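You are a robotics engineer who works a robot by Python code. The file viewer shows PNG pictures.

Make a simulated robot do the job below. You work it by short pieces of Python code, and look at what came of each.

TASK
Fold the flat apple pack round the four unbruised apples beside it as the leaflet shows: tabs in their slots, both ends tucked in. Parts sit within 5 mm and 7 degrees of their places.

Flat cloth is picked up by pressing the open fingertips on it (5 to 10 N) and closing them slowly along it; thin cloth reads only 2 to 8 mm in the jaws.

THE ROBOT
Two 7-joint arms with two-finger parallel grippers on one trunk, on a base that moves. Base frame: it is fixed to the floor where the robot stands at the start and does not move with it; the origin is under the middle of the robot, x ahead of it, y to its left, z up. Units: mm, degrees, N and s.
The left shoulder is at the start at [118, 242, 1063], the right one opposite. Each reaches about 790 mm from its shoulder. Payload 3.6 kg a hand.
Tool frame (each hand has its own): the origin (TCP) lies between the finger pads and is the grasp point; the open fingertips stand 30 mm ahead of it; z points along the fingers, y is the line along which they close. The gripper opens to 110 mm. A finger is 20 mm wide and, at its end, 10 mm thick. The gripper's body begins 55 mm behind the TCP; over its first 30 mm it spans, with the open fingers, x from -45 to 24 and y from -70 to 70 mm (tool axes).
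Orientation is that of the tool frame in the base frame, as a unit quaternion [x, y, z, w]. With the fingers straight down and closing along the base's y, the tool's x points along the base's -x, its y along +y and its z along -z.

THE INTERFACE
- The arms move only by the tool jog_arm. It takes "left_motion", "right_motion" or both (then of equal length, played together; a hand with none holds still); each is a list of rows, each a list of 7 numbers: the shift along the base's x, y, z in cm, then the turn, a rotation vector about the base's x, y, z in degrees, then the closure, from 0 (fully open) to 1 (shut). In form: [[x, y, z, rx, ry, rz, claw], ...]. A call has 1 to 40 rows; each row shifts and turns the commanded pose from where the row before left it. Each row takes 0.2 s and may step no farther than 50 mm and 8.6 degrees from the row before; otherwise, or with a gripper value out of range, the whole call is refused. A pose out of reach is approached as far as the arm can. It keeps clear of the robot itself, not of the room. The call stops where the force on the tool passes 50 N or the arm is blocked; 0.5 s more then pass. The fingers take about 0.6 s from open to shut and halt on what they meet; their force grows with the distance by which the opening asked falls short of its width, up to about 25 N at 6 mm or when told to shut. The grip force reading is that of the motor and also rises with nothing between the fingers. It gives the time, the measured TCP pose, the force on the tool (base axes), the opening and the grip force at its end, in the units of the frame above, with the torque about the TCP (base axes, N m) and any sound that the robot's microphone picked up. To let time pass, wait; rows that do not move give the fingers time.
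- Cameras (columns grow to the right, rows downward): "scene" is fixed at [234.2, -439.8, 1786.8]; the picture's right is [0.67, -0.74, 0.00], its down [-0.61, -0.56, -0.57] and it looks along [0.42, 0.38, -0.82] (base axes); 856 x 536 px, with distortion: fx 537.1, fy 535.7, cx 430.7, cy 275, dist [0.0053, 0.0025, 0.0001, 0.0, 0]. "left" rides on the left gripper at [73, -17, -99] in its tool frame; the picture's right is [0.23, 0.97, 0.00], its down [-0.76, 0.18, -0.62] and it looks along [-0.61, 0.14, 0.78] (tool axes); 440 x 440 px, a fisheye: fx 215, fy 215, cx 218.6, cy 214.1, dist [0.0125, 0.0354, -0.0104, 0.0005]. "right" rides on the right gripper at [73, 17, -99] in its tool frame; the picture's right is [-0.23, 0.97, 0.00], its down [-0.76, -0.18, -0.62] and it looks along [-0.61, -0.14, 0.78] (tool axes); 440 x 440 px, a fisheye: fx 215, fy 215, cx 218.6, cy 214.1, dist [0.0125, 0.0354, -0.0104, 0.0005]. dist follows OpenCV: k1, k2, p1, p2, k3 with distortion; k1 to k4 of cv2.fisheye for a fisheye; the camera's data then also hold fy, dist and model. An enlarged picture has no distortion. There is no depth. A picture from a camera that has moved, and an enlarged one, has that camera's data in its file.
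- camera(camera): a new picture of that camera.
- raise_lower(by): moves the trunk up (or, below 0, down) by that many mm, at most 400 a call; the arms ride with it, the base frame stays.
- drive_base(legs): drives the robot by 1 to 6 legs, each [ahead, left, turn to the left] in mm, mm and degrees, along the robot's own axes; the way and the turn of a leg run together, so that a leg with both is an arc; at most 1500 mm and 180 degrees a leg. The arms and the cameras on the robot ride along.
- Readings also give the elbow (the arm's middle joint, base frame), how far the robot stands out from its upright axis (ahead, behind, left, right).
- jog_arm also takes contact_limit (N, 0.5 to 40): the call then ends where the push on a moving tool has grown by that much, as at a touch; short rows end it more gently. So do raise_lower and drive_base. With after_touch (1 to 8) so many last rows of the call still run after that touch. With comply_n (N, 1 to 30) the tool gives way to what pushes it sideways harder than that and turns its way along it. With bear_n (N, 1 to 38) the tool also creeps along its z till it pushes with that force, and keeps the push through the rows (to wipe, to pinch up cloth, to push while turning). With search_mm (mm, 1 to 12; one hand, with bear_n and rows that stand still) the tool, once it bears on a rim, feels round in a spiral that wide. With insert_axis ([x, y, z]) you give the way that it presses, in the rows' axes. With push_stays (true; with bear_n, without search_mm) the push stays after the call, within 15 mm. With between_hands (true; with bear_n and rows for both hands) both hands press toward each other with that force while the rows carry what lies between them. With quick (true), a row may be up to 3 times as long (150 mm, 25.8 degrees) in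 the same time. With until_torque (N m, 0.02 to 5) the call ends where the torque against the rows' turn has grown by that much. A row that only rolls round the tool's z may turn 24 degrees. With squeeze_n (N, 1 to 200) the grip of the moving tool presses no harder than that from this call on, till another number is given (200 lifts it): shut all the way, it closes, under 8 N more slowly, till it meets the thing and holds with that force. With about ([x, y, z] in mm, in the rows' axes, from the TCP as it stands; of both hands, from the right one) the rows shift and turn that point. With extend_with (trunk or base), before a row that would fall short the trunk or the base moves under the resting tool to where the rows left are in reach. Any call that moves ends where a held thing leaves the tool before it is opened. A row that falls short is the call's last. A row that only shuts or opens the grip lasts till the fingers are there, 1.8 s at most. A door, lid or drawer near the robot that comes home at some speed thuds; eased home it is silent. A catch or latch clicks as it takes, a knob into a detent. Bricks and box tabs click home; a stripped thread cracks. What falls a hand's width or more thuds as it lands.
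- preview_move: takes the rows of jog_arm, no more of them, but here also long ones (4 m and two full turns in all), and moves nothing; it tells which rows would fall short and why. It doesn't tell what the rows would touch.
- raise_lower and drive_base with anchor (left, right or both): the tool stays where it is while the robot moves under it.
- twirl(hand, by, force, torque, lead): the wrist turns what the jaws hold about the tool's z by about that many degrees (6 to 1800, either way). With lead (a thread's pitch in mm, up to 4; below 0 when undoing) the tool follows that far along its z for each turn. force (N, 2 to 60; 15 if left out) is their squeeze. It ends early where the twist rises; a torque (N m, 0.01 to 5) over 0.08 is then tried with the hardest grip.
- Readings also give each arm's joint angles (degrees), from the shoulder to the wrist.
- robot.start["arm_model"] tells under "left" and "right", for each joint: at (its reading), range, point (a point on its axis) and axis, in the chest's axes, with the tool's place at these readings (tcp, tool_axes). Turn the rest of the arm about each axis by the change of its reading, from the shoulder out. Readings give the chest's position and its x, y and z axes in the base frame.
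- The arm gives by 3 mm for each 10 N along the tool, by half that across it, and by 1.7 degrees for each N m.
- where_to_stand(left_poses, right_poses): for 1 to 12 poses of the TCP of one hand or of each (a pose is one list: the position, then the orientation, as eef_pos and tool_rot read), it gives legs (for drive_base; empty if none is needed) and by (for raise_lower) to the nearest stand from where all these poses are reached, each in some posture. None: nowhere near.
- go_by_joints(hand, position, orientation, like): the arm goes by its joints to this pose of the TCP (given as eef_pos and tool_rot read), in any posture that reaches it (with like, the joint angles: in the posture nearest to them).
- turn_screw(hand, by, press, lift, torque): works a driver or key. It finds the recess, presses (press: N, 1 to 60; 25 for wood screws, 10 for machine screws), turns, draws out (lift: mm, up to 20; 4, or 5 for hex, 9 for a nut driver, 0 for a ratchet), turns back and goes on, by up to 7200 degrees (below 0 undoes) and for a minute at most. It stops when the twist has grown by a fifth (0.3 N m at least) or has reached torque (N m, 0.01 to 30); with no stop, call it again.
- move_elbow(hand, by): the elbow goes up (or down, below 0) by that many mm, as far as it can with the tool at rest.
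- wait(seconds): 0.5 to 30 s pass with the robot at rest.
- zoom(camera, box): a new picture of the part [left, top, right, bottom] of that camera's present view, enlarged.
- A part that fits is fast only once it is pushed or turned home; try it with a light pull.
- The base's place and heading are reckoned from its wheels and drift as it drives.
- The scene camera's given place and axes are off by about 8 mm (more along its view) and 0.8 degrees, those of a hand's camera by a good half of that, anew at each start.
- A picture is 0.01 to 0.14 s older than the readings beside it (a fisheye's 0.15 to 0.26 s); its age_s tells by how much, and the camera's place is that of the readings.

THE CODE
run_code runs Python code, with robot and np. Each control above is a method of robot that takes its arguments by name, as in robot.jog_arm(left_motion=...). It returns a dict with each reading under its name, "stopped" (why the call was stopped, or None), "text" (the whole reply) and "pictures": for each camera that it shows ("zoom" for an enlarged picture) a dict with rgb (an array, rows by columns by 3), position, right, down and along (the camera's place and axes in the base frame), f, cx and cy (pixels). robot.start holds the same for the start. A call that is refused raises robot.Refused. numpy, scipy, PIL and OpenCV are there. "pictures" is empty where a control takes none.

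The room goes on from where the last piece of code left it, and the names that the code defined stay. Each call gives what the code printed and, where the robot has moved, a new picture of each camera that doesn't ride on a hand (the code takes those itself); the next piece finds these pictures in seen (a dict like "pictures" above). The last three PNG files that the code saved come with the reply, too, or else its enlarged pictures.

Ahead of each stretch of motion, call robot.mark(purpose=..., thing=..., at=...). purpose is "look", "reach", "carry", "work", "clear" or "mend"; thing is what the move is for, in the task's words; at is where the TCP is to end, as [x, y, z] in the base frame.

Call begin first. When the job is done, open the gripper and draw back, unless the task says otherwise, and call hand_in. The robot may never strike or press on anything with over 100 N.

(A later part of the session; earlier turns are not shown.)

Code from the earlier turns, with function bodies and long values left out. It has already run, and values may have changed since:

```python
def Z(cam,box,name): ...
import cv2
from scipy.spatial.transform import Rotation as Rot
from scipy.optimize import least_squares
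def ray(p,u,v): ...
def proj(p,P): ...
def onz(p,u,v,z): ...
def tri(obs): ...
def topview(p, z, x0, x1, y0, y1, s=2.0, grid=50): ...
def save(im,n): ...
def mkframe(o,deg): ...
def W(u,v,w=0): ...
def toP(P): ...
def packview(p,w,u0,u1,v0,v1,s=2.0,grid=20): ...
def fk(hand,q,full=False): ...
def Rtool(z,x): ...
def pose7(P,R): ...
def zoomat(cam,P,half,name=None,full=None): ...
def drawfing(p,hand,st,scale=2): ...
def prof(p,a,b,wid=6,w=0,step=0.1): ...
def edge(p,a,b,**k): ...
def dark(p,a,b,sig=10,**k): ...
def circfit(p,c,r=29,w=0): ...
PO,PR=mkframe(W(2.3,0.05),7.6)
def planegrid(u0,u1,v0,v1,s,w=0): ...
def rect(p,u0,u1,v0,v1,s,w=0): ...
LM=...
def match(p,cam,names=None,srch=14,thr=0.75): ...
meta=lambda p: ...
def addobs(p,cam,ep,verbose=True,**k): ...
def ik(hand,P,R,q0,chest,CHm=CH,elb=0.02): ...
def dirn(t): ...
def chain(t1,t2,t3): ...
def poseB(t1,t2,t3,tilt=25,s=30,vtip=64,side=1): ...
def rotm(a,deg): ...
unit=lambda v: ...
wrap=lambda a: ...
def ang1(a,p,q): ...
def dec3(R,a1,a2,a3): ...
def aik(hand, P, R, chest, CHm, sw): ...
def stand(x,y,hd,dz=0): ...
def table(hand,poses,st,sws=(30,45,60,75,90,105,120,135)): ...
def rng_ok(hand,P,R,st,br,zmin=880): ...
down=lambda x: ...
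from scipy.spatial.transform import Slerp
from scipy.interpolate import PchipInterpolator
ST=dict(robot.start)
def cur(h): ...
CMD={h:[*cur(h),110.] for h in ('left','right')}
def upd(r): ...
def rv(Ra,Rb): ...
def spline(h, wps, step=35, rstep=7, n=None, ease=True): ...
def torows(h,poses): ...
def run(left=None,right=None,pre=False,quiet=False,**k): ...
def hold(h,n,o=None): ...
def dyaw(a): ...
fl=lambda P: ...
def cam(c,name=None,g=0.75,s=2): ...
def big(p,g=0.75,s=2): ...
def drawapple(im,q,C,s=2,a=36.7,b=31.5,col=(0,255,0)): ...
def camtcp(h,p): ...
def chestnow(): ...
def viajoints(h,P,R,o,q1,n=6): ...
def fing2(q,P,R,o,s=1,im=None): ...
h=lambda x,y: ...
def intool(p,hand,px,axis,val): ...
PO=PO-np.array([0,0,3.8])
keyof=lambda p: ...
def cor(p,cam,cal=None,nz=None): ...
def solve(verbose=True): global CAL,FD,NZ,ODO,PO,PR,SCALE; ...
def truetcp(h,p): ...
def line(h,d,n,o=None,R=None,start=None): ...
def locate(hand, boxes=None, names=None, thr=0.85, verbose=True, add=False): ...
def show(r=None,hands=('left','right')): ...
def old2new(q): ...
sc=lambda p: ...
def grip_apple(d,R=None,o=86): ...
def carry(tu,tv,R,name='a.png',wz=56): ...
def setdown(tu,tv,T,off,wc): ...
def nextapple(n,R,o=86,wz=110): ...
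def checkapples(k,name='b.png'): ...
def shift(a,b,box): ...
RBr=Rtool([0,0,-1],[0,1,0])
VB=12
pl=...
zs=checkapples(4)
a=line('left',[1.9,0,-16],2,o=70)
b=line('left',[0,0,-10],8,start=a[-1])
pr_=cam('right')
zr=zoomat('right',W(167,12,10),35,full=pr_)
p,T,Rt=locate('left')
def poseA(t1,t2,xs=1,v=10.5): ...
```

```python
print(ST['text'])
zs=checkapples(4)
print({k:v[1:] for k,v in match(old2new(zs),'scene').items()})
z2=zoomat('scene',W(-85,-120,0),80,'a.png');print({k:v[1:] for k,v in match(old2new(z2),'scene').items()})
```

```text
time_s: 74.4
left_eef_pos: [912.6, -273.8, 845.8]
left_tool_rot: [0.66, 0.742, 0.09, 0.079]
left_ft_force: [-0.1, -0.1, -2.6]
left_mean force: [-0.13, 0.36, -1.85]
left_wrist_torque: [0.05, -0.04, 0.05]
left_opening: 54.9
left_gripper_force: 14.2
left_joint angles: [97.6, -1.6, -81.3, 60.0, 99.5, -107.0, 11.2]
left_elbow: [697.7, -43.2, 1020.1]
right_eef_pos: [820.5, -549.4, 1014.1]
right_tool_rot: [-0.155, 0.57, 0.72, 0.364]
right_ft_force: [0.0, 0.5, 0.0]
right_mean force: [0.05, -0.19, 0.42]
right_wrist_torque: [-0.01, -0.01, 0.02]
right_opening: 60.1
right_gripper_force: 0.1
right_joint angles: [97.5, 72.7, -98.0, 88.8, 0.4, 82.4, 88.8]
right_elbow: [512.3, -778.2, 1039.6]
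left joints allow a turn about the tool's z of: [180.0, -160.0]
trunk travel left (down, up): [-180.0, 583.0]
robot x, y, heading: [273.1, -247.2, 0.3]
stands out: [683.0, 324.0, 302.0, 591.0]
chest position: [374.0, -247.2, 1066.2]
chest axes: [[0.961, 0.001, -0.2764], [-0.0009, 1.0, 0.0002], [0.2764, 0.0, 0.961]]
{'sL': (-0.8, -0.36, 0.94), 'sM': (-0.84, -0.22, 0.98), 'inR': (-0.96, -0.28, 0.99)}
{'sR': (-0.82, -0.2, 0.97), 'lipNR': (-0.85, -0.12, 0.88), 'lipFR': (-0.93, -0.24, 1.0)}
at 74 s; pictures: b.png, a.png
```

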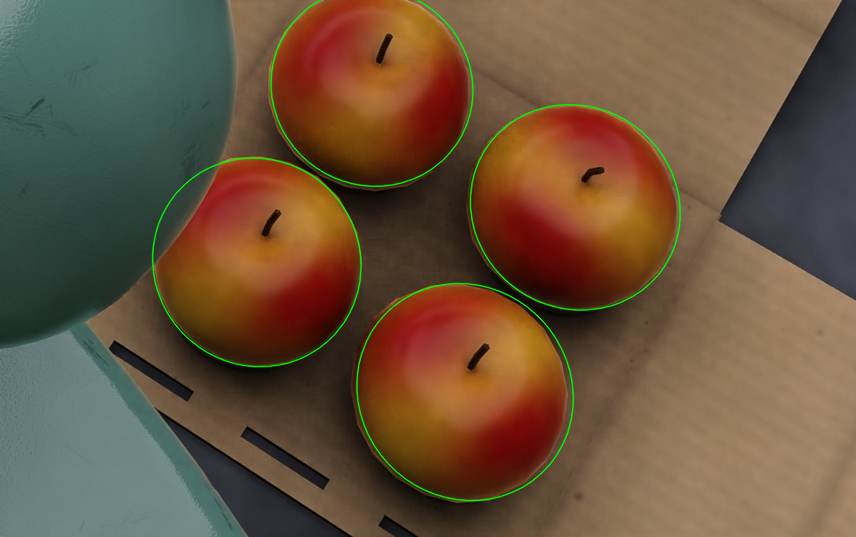

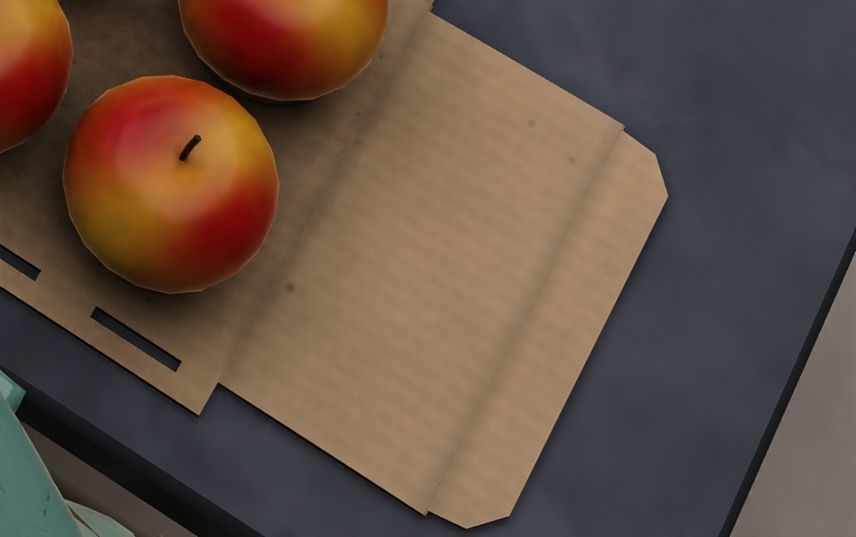

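```python
def mf(h): return PR.T@np.array(ST.get(h+'_mean force'))
pl=[(*poseA(t,t*1.2),0) for t in (14,18,23,28,33,38,43,48,53,57,60,60,60,60,60)]
if run(left=pl,pre=True).startswith('every'):
    run(left=pl);print(mf('left'),mf('right'))
    def basechk(name='c.png',c=(-85,-70),half=100):
        z2=zoomat('scene',W(*c,0),half,name);m=match(old2new(z2),'scene',srch=20);print({k:v[1:] for k,v in m.items()});return z2
    Lh=cam('left','a.png');Rh=cam('right','b.png');z2=basechk()
```

```text
15 rows: every row is in reach
t 77.5 []
  left P [ 39.94  13.03 160.95] err [-0.06  2.53  1.49] F [1.23 1.06 2.7 ] Tq(Ncm) [-19.34  -1.73  -5.  ] op 54.9 gf 14.2 
     q [ 115.1   -2.8 -107.8  113.1   87.  -143.1   87.3] el [ 700.7  -50.  1101.1]
[1.27 1.25 1.71] [-0.13  0.01 -0.03]
{'sL': (0.33, -0.95, 0.95), 'sM': (0.71, -0.88, 0.98), 'sR': (1.11, -0.88, 0.96), 'lipNR': (1.8, -0.56, 0.87), 'lipFR': (1.87, 0.16, 0.99), 'inR': (1.26, 0.39, 0.77)}
at 78 s; pictures: scene, a.png, b.png, c.png
```

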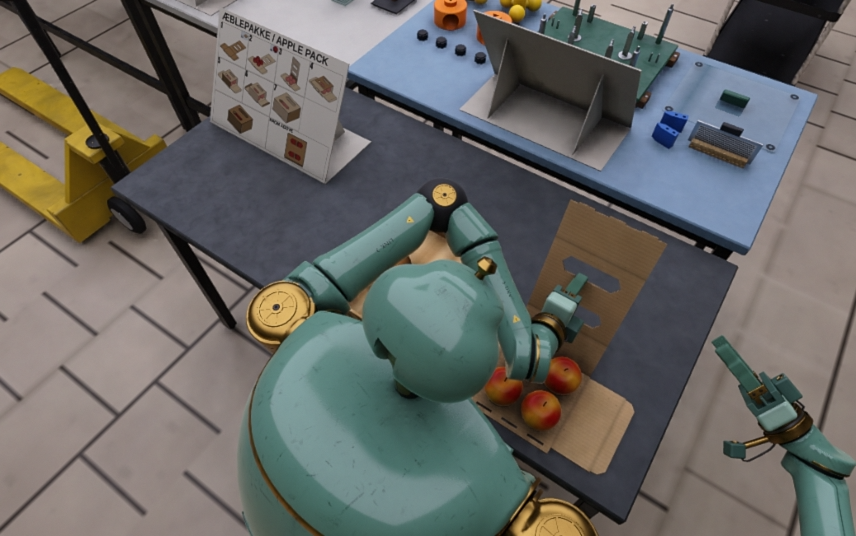

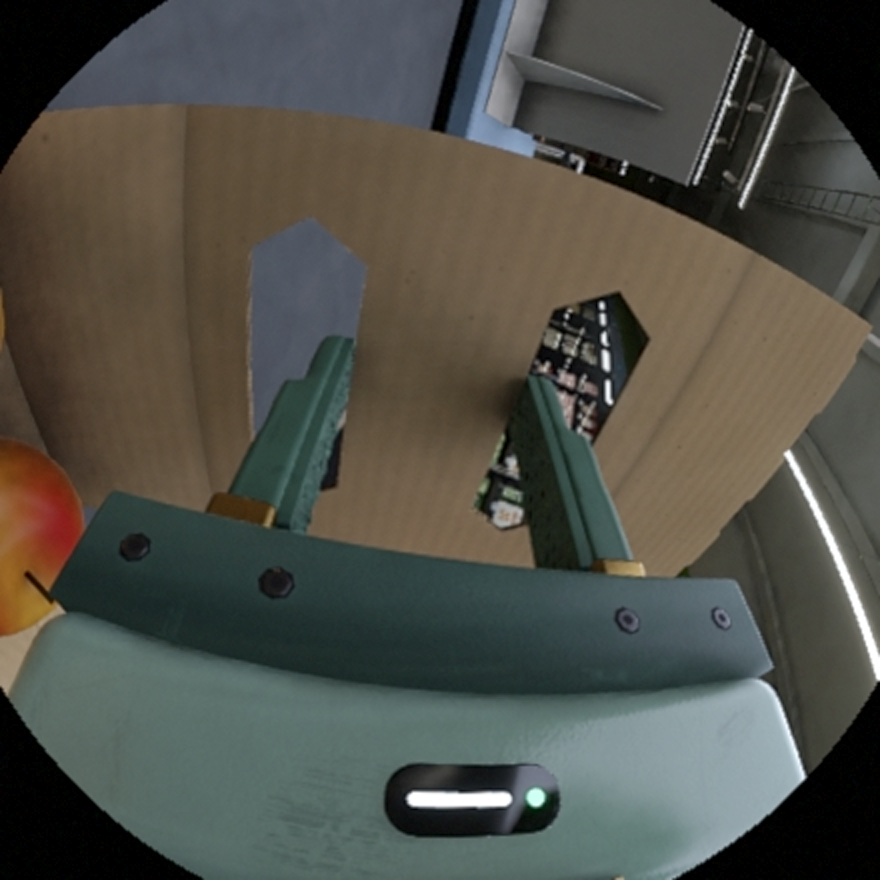

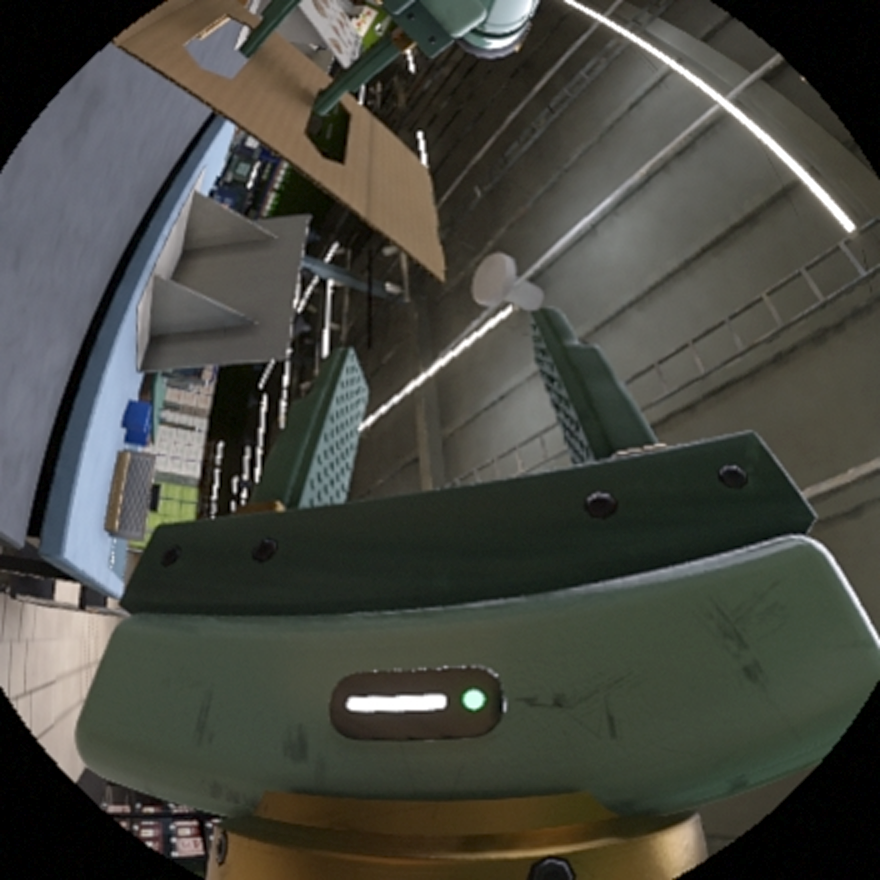

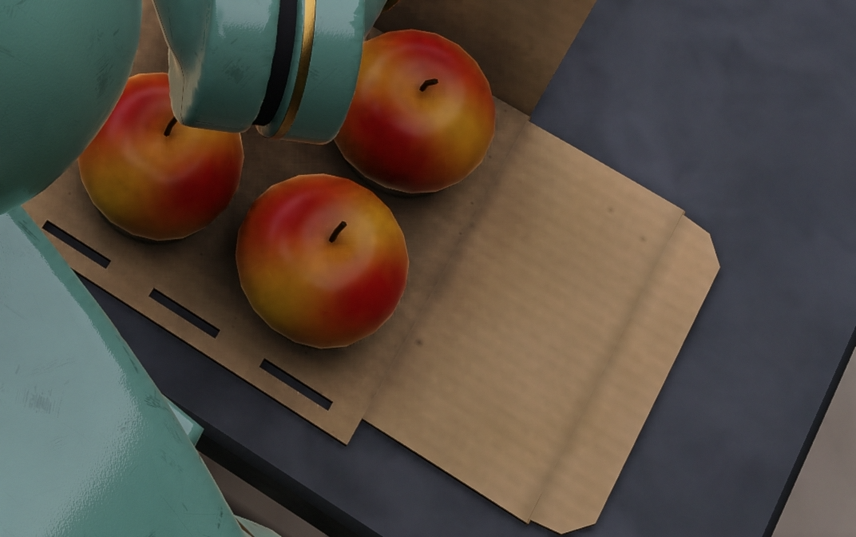

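```python
def updbase(z2,names=('sL','sM','sR','lipNR','lipFR','lipNL','lipFL'),apply=True):
    global PO,PR
    m=match(old2new(z2),'scene',srch=20,names=names,thr=.8);X=np.array([LM[k][:2] for k in m]);D=np.array([v[1:3] for v in m.values()])-[0.25,-0.35]
    f=least_squares(lambda x:(np.c_[x[0]-np.radians(x[2])*X[:,1],x[1]+np.radians(x[2])*X[:,0]]-D).ravel(),[0,0,0]);print('base shift',f.x,list(m),'res',np.abs(f.fun).max().round(2))
    if apply: PO=W(f.x[0],f.x[1]);PR=PR@rotm([0,0,1],f.x[2])
updbase(z2)
def model(t,fl_=((0,0),(0,0))):
    a,b,c,e=chain(*t);e0=c+79*dirn(t[2]);V=np.array([0,86.3,0]);S=[]
    for s in (1,-1): S+=[(np.array([-184.5,0,-1.5])+s*V,a+s*V),(a+s*V,b+s*V),(b+s*V,c+s*V),(c+s*V,e0+s*V)]
    S+=[(x-V,x+V) for x in (np.array([-184.5,0,-1.5]),b,c,e0)]
    for s,(f,l) in zip((1,-1),fl_):
        g=lambda a:np.array([0,s*np.cos(np.radians(a)),np.sin(np.radians(a))]);p0=np.array([-86.85,s*86.35,-1.5]);p1=p0+77.5*g(f);p2=p1+23.7*g(f+l);U=np.array([83.5,0,0]);U2=np.array([68,0,0])
        S+=[(p0+U,p1+U),(p0-U,p1-U),(p1-U,p1+U),(p2-U2,p2+U2)]
    return S
def over(p,c,t,fl_=((0,0),(0,0)),s=None,g=.7,extra=()):
    s=s or (1 if c=='scene' else 2);q=sc(p) if c=='scene' else cor(p,c);im=big(p,g,s)
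    for a,b in list(model(t,fl_))+list(extra):
        X=PO+np.linspace(a,b,20)@PR.T;X=X[(X-q['position'])@q['along']>5]
        if len(X)>1: cv2.polylines(im,[np.clip(((proj(q,X)+.5)*s-.5)*16,-1e6,1e6).astype(np.int32)],False,(0,255,0),1,cv2.LINE_AA,4)
    return im
zr=robot.zoom(camera='right',box=[70,0,240,170])['pictures']['zoom'];save(over(zr,'right',(60,72,72)),'a.png')
z3=zoomat('scene',W(60,0,170),150);save(over(z3,'scene',(60,72,72)),'b.png')
```

```text
base shift [0.46 0.6  0.36] ['sL', 'sM', 'sR', 'lipNR', 'lipFR'] res 0.21
at 78 s; pictures: a.png, b.png
```

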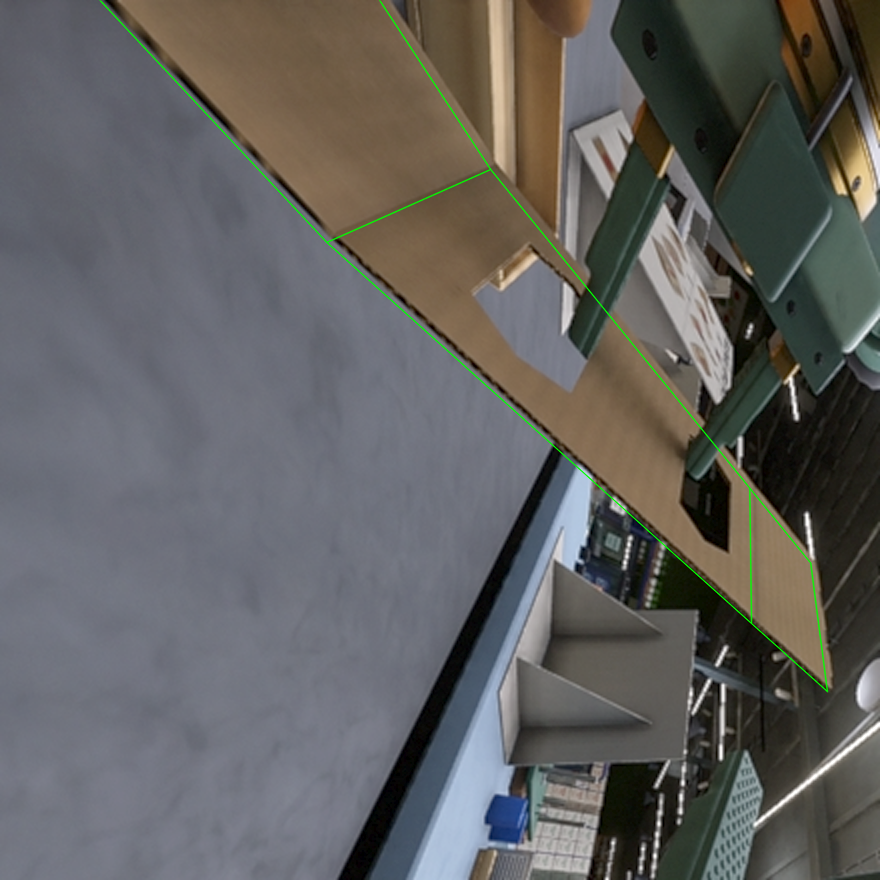

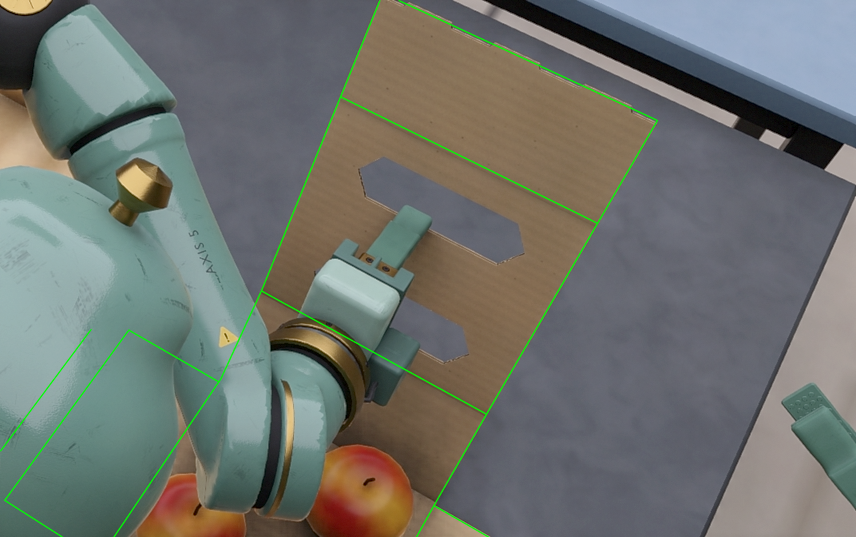

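```python
def PB(c1,c2,c3,vtip=64,s=29): return poseB(c1,c1+c2,c1+c2+c3,tilt=20,s=s,vtip=vtip,side=-1)
KF=np.array([(60,12,0),(84,22,3),(93,40,22),(92,58,60),(90,68,98),(90,76,96),(90,82,93),(90,86,92)],float)
def foldpath(K,n):
    d=np.r_[0,np.cumsum([max(abs(b.sum()-a.sum())/7,np.linalg.norm(PB(*b)[0]-PB(*a)[0])/14) for a,b in zip(K,K[1:])])]
    v=np.ones(n);v[0]=v[-1]=.35;v[1]=v[-2]=.7;print('rows needed',d[-1]);return PchipInterpolator(d,K)(np.minimum(np.cumsum(v)/v.sum()*d[-1],d[-1]))
Pg,Rg=PB(60,12,0)
pr=spline('right',[(Pg-Rg[:,2]*70,Rg,30),(Pg,Rg,24)],step=28)
t=run(right=pr+[(*PB(*k),0) for k in foldpath(np.vstack([KF,[90,90,90]]),28)],pre=True)
for k in KF: print(k,chain(k[0],k[0]+k[1],k.sum())[3])
```

```text
rows needed 37.173401760193684
37 rows: every row is in reach
[60. 12.  0.] [119.25   0.   311.46]
[84. 22.  3.] [-66.24   0.   323.1 ]
[93. 40. 22.] [-197.17    0.    240.52]
[92. 58. 60.] [-224.42    0.    124.55]
[90. 68. 98.] [-180.94    0.     64.16]
[90. 76. 96.] [-179.98    0.     39.47]
[90. 82. 93.] [-179.17    0.     21.14]
[90. 86. 92.] [-176.15    0.      8.82]
at 78 s; pictures: scene
```

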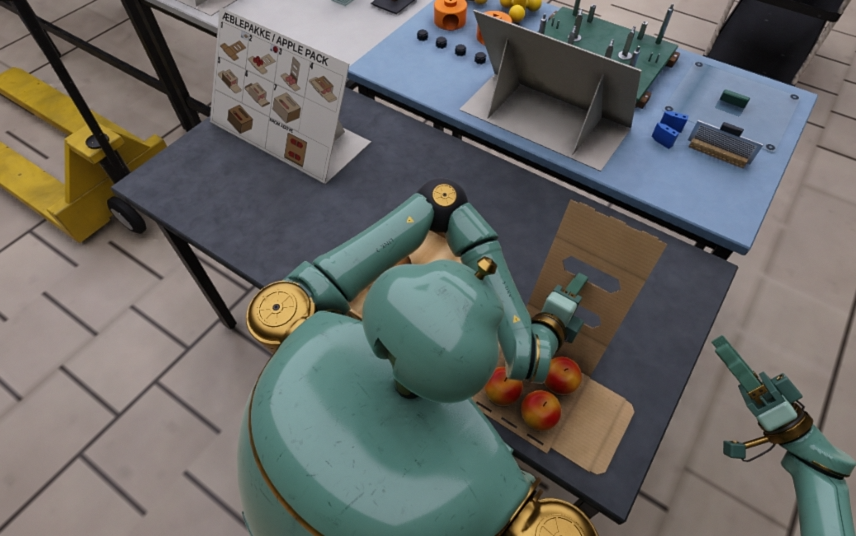

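```python
robot.mark(purpose='reach',thing='apple pack (front wall)',at=fl(Pg))
run(right=pr);show(None,('left',))
p=cam('right');print(PR.T@(camtcp('right',p)-Pg),PR.T@rv(Rg,cur('right')[1]))
zr=robot.zoom(camera='right',box=[150,90,290,230])['pictures']['zoom'];im=over(zr,'right',(60,72,72));save(fing2(cor(zr,'right'),camtcp('right',p),cur('right')[1],ST['right_opening'],2,im),'a.png')
z3=zoomat('scene',Pg,60);im=over(z3,'scene',(60,72,72));save(fing2(sc(z3),camtcp('right',p),cur('right')[1],ST['right_opening'],1,im),'b.png')
```

```text
t 80.4 []
  right P [100.88 -91.34 250.75] err [ 1.24  0.85 -0.36] F [ 0.55 -0.47 -0.2 ] Tq(Ncm) [ 2.73 -2.36  1.  ] op 23.0 gf 0.1 
     q [ 95.5  47.7 -90.3  82.    1.4  72.7  67. ] el [ 619.8 -700.4 1019.2]
  left P [ 39.84  12.04 160.85] err [0.24 2.39 1.39] F [1.41 1.64 2.5 ] Tq(Ncm) [-18.36  -1.73   0.  ] op 54.9 gf 13.9 
     q [ 115.    -2.8 -107.9  113.    86.8 -143.    87.1] el [ 700.7  -50.  1101.1]
[-0.55  0.23 -1.46] [ 0.21  0.12 -0.12]
at 80 s; pictures: scene, a.png, b.png
```

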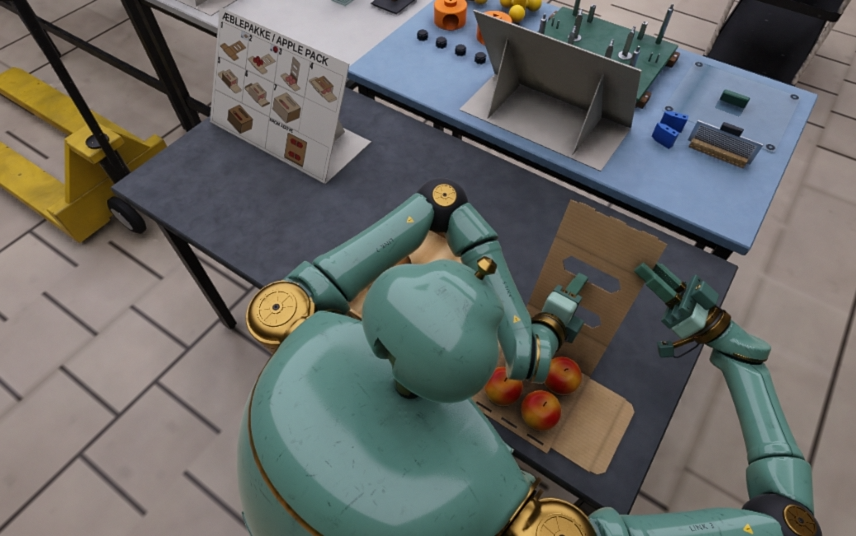

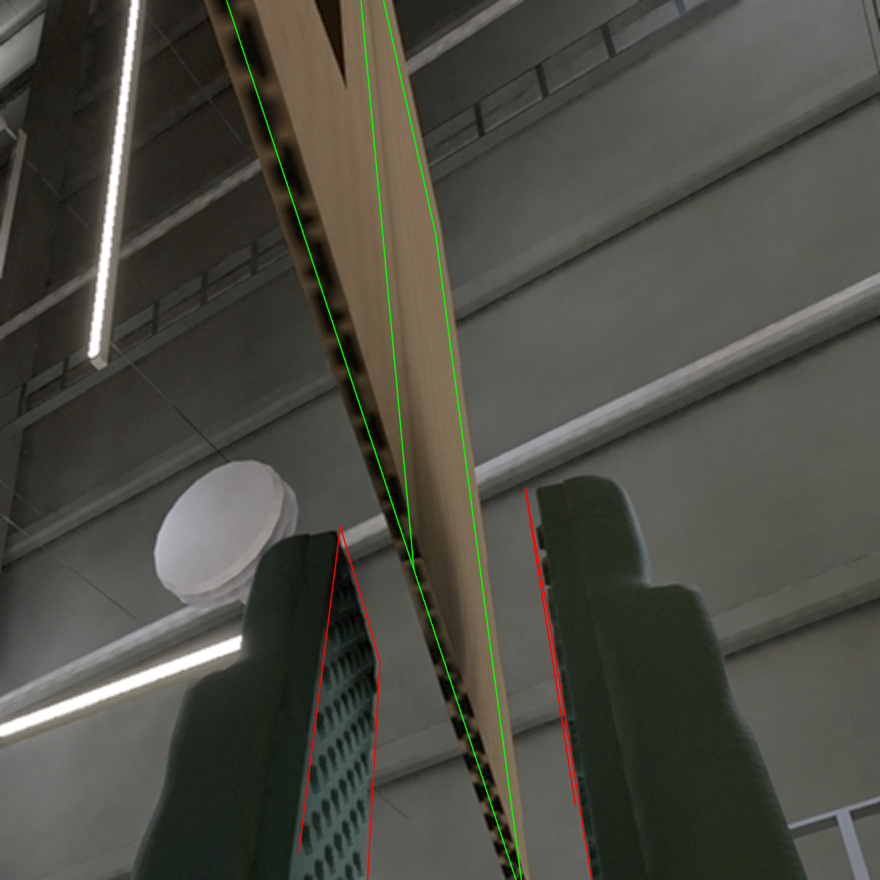

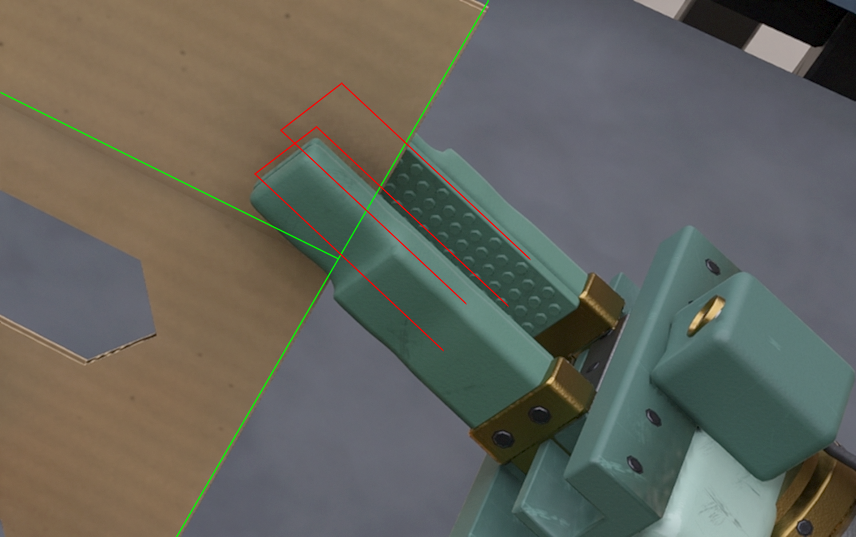

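```python
run(right=line('right',dirn(72)*1.0,1,o=12)+line('right',dirn(72)*1.0,1,o=0)*3,squeeze_n=200);show(None,('left',))
RD=Rtool([0,0,-1],[-1,0,0]);P0,R0,_=CMD['left'];Sl=Slerp([0,1],Rot.from_matrix([R0,RD]))
pl=hold('left',2,70)+spline('left',[(P0-R0[:,2]*30,R0,70),(W(-65,115,175),Sl(.5).as_matrix(),60),(W(-135,190,105),RD,45)])
pl=[(a,b,70 if i<6 else c) for i,(a,b,c) in enumerate(pl)]
t=run(left=pl,pre=True)
zr=robot.zoom(camera='right',box=[150,90,290,230])['pictures']['zoom'];ZG=zr;save(over(zr,'right',(60,72,72)),'a.png')
```

```text
t 81.3 []
  right P [100.17 -92.16 251.15] err [ 0.22  0.03 -0.91] F [0.62 0.12 0.4 ] Tq(Ncm) [ 2.98 -0.37 -5.  ] op 2.3 gf 24.9 
     q [ 95.7  47.8 -90.3  82.1   1.5  72.5  67.3] el [ 621.1 -700.  1019.4]
  left P [ 39.53  11.98 160.85] err [-0.07  2.33  1.39] F [-0.19  0.93  2.5 ] Tq(Ncm) [-17.24  -8.93  -4.  ] op 54.9 gf 14.1 
     q [ 115.    -2.9 -108.   113.    86.9 -143.2   87.3] el [ 697.9  -48.4 1102.1]
21 rows: every row is in reach
at 81 s; pictures: scene, a.png
```

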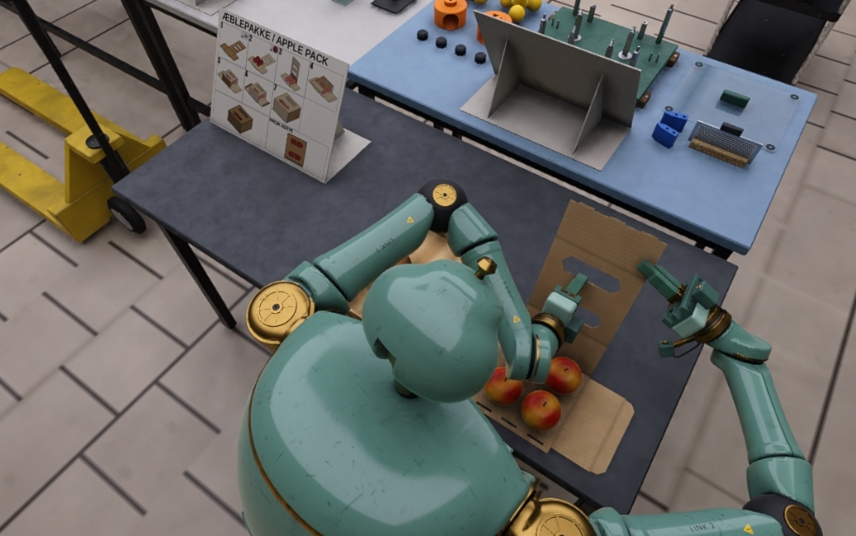

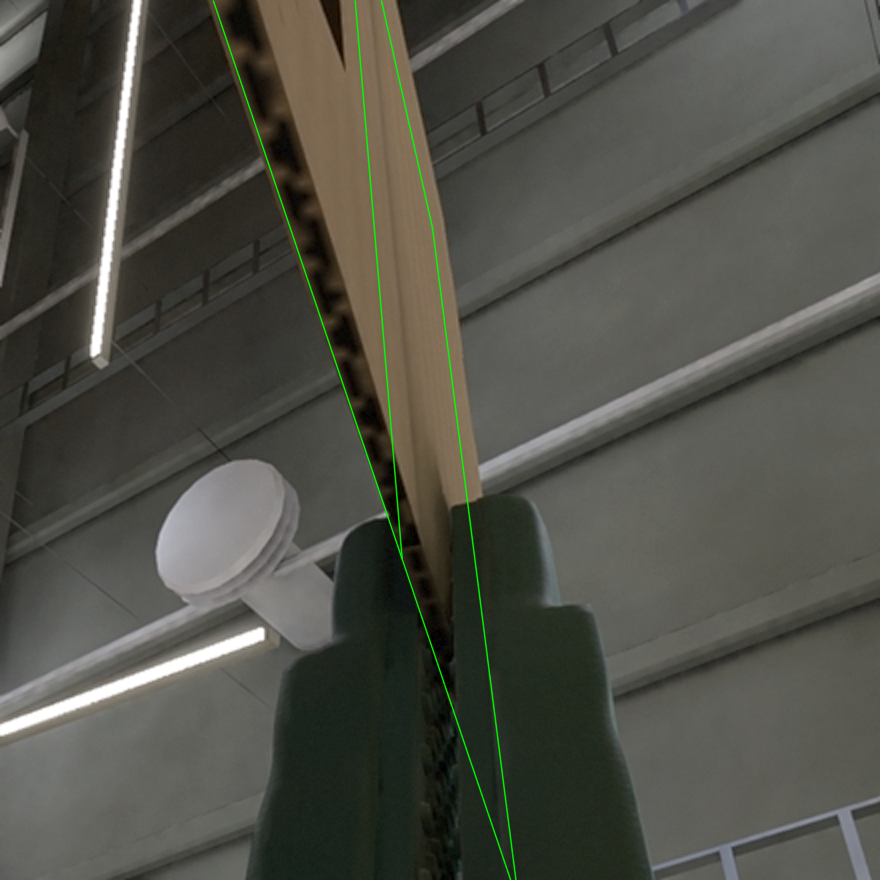

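```python
robot.mark(purpose='clear',thing='apple pack (bridge between the windows)',at=fl(pl[-1][0]))
run(left=pl);show(None,('right',))
CMD['right'][0]=PB(60,12,0)[0]
robot.mark(purpose='work',thing='apple pack (fold back wall, top and front wall)',at=fl(PB(90,90,90)[0]))
K=foldpath(KF[:4],25);run(right=[(*PB(*k),0) for k in list(K)+[K[-1]]*2]);print(mf('right'))
cum=lambda k:tuple(np.cumsum(k))
save(over(cam('left'),'left',cum(K[-1])),'a.png');save(over(cam('right'),'right',cum(K[-1])),'b.png')
z3=zoomat('scene',W(-85,-20,60),130);save(over(z3,'scene',cum(K[-1])),'c.png')
```

```text
t 86.4 []
  left P [-133.83  193.01  103.25] err [ 1.17  3.01 -1.75] F [-0.84 -0.3  -0.3 ] Tq(Ncm) [1.24 1.86 1.  ] op 43.9 gf 0.0 
     q [119.2  35.4 -98.2 143.8 125.6 -97.3 143.8] el [ 657.7  150.7 1120.2]
  right P [100.37 -92.18 251.45] err [ 0.42  0.01 -0.61] F [ 1.65 -0.51  1.8 ] Tq(Ncm) [-5.21 -1.36 -4.  ] op 2.3 gf 24.4 
     q [ 95.8  47.8 -90.3  82.1   1.5  72.5  67.4] el [ 621.1 -700.  1019.4]
rows needed 25.855156016317004
t 91.9 []
  right P [-168.77  -92.66  159.15] err [ 0.69 -0.47  2.87] F [ 1.04 -2.15  0.6 ] Tq(Ncm) [ 2.61 12.78  4.  ] op 2.3 gf 25.2 
     q [ 74.   77.4 -73.2 128.1 -42.5  75.  -52.6] el [ 479.  -784.5 1017. ]
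[-0.78 -1.33  0.  ]
at 92 s; pictures: scene, a.png, b.png, c.png
```

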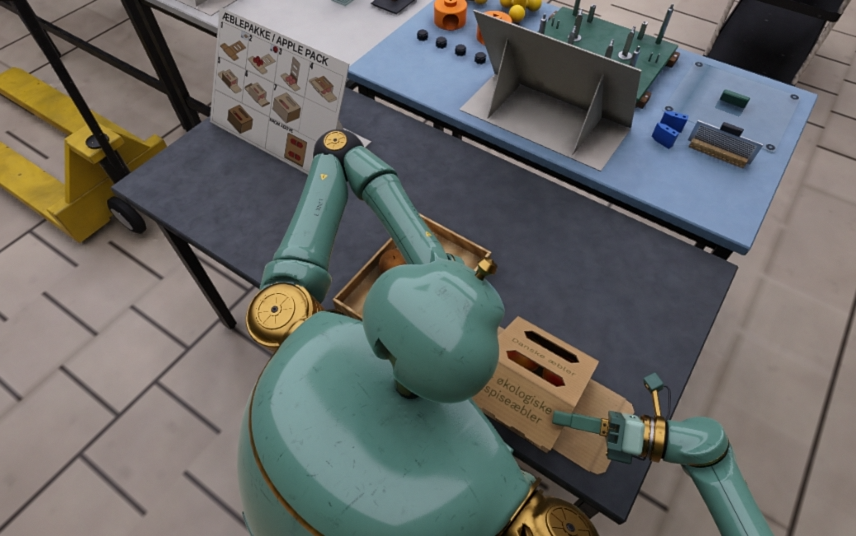

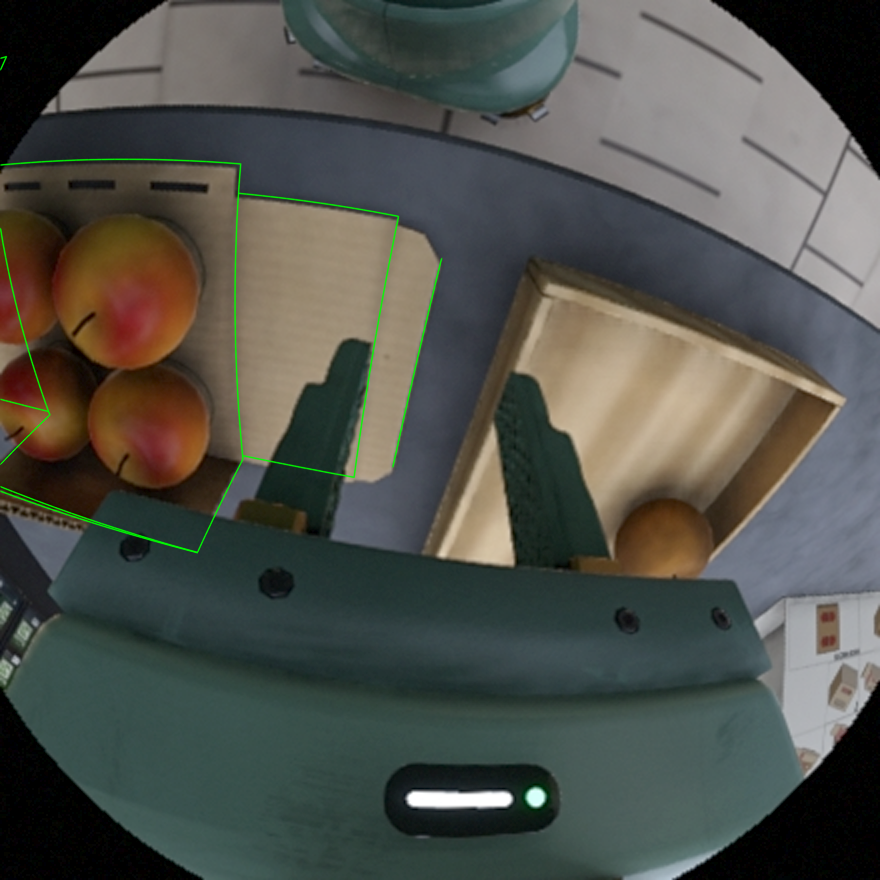

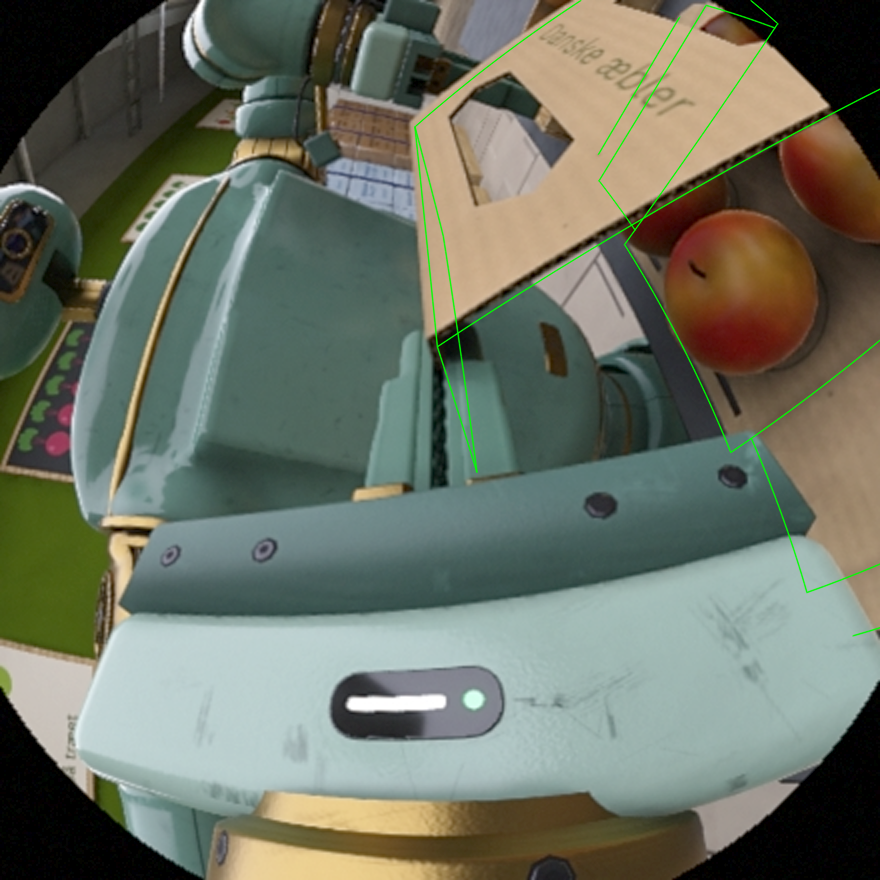

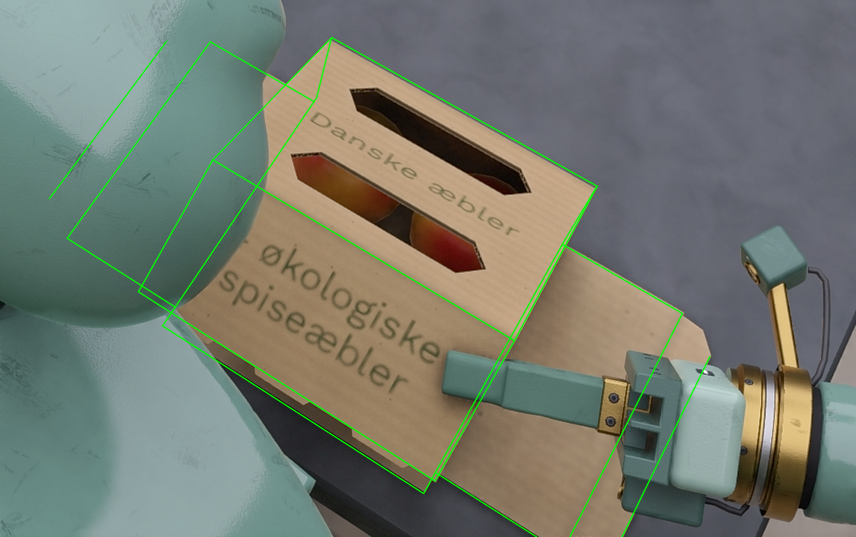

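```python
KF2=np.array([(92,58,60),(91,66,98),(90,74,98),(90,81,94),(90,86,92)],float)
K=foldpath(KF2,15);run(right=[(*PB(*k),0) for k in list(K)+[K[-1]]*2]);print(mf('right'))
zl=robot.zoom(camera='left',box=[0,40,135,150])['pictures']['zoom'];save(np.hstack([big(zl),over(zl,'left',cum(K[-1]))]),'a.png');save(over(cam('right'),'right',cum(K[-1])),'b.png')
z3=zoomat('scene',W(-165,-20,20),60);save(np.vstack([big(z3,.8,1),over(z3,'scene',cum(K[-1]))]),'c.png')
```

```text
rows needed 10.498887895534303
t 95.4 []
  right P [-174.67  -92.23   75.45] err [-0.73 -0.04  3.21] F [0.01 0.1  0.  ] Tq(Ncm) [10.05  7.81  1.  ] op 2.3 gf 25.1 
     q [  59.4   84.   -73.4  134.6  -48.6   48.7 -104.6] el [ 440.6 -799.8 1023.7]
[-0.48  0.06  0.22]
at 95 s; pictures: scene, a.png, b.png, c.png
```

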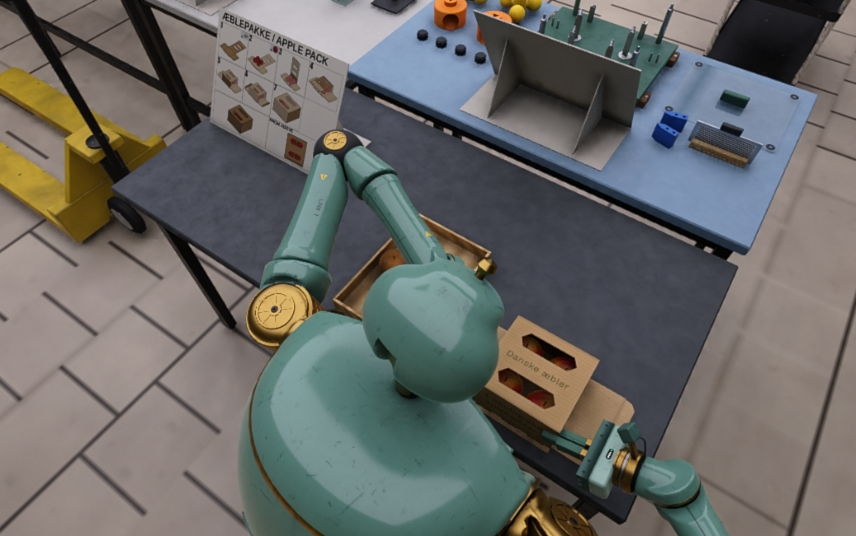

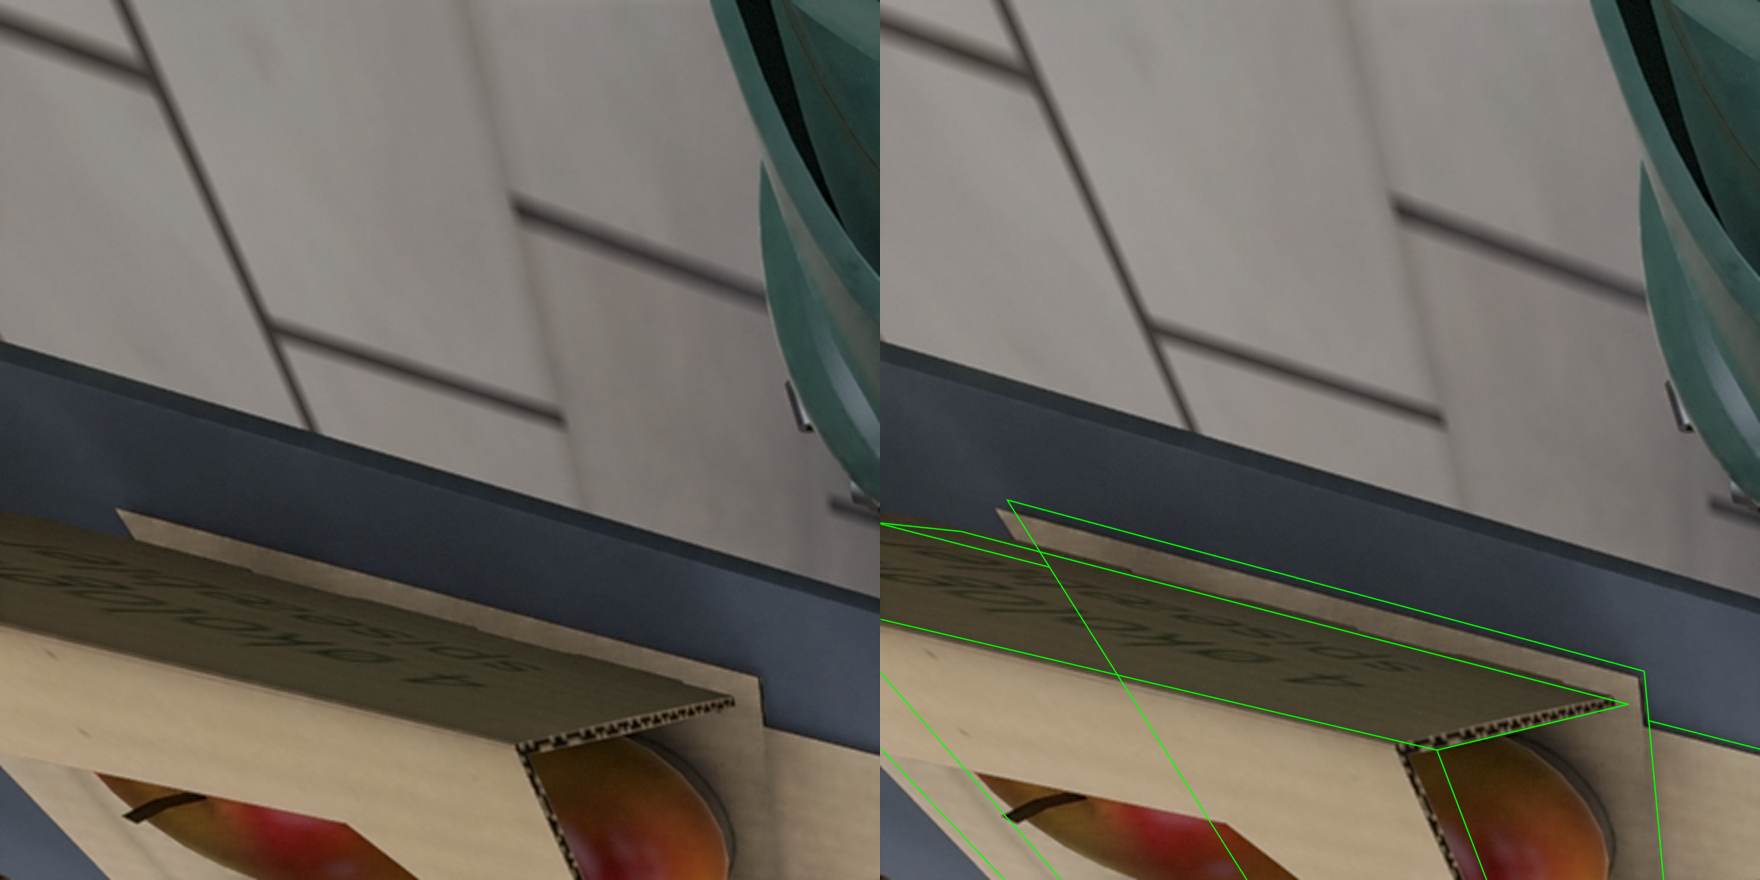

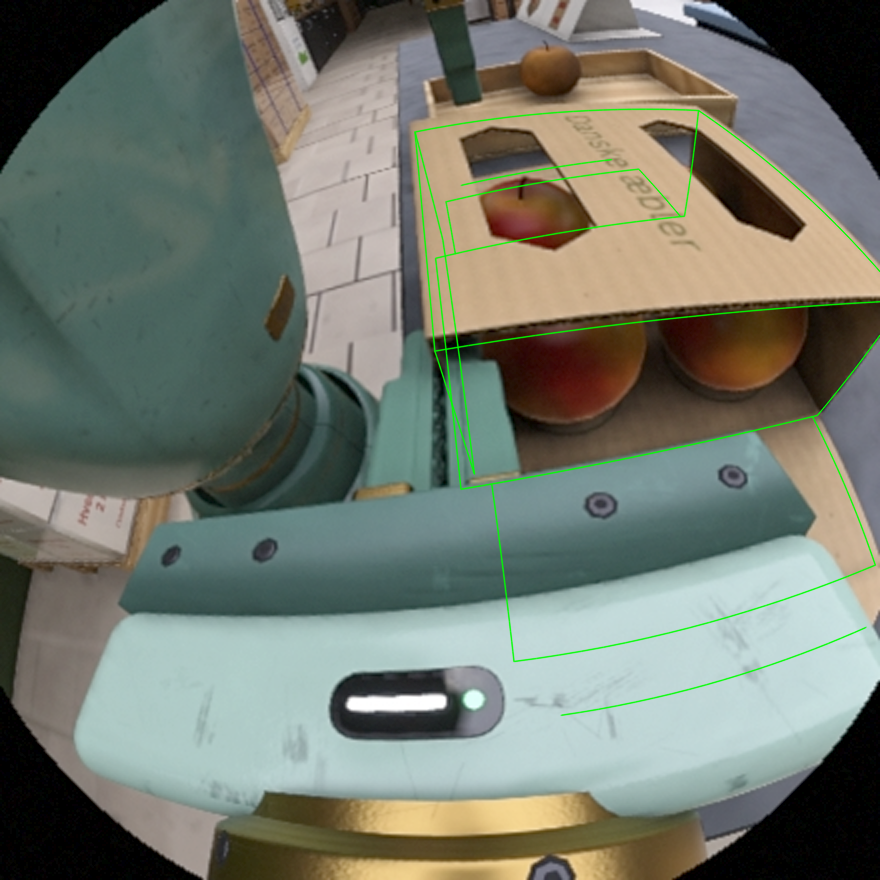

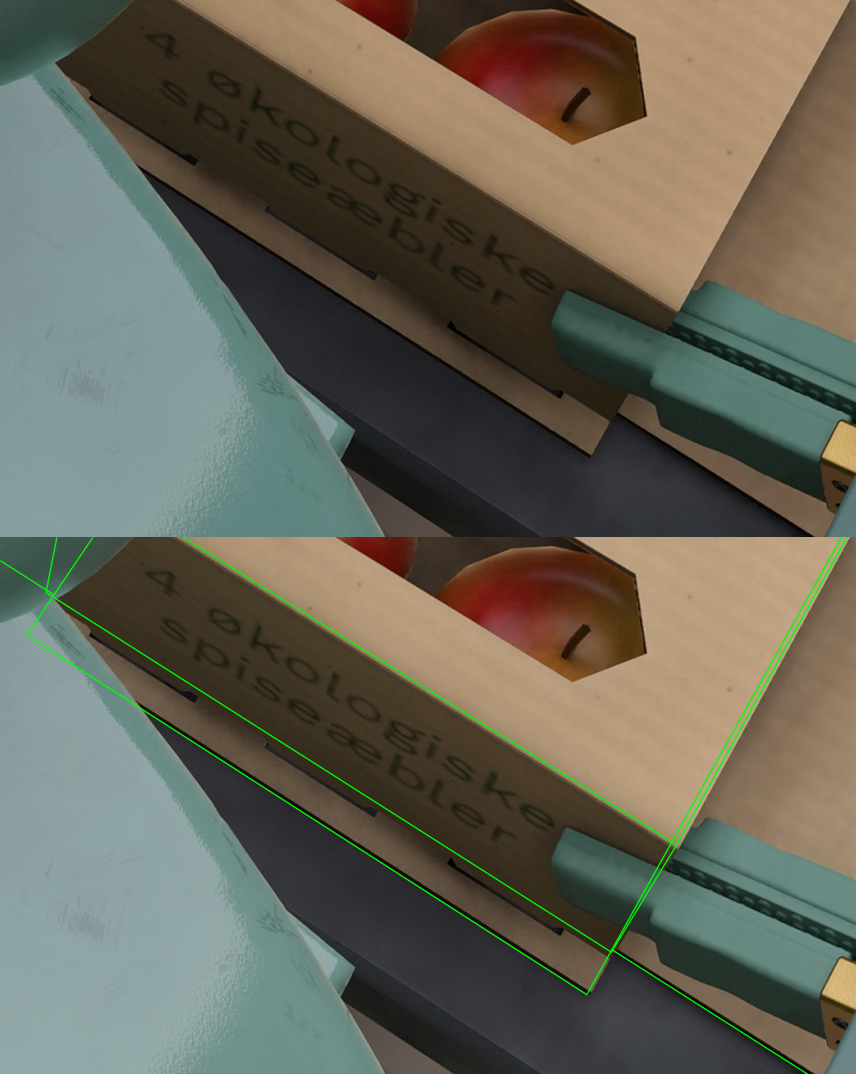

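```python
def onv(q,px,v):
    o,d=ray(q,*px);o=toP(o);d=PR.T@d;return o+d*(v-o[1])/d[1]
q=cor(zl,'left');print('cam',toP(q['position']))
bl=toP(onz(q,*h(758,678),PO[2]));br=toP(onz(q,*h(116,508),PO[2]));print('base corners',bl,br)
print('wall bottom',onv(q,h(733,702),bl[1]),'top',onv(q,h(521,749),bl[1]))
qs=sc(z3);b2=toP(onz(qs,592,455,PO[2]));print('scene base corner',b2,'slot outer',toP(onz(qs,558,398,PO[2])),toP(onz(qs,373,280,PO[2])),toP(onz(qs,193,166,PO[2])))
zl2=zoomat('left',W(-172,70,10),30);save(big(zl2,.6),'a.png')
z4=zoomat('scene',W(-172,-55,5),28);save(big(z4,.5,1),'b.png')
```

```text
cam [-207.96  174.98  199.  ]
base corners [-182.22   84.85    0.  ] [-181.94  -88.87    0.  ]
wall bottom [-176.55   84.85   18.27] top [-173.83   84.85   96.96]
scene base corner [-183.76  -87.19    0.  ] slot outer [-175.6   -72.96    0.  ] [-175.6   -17.45    0.  ] [-175.8    38.38    0.  ]
at 95 s; pictures: a.png, b.png
```

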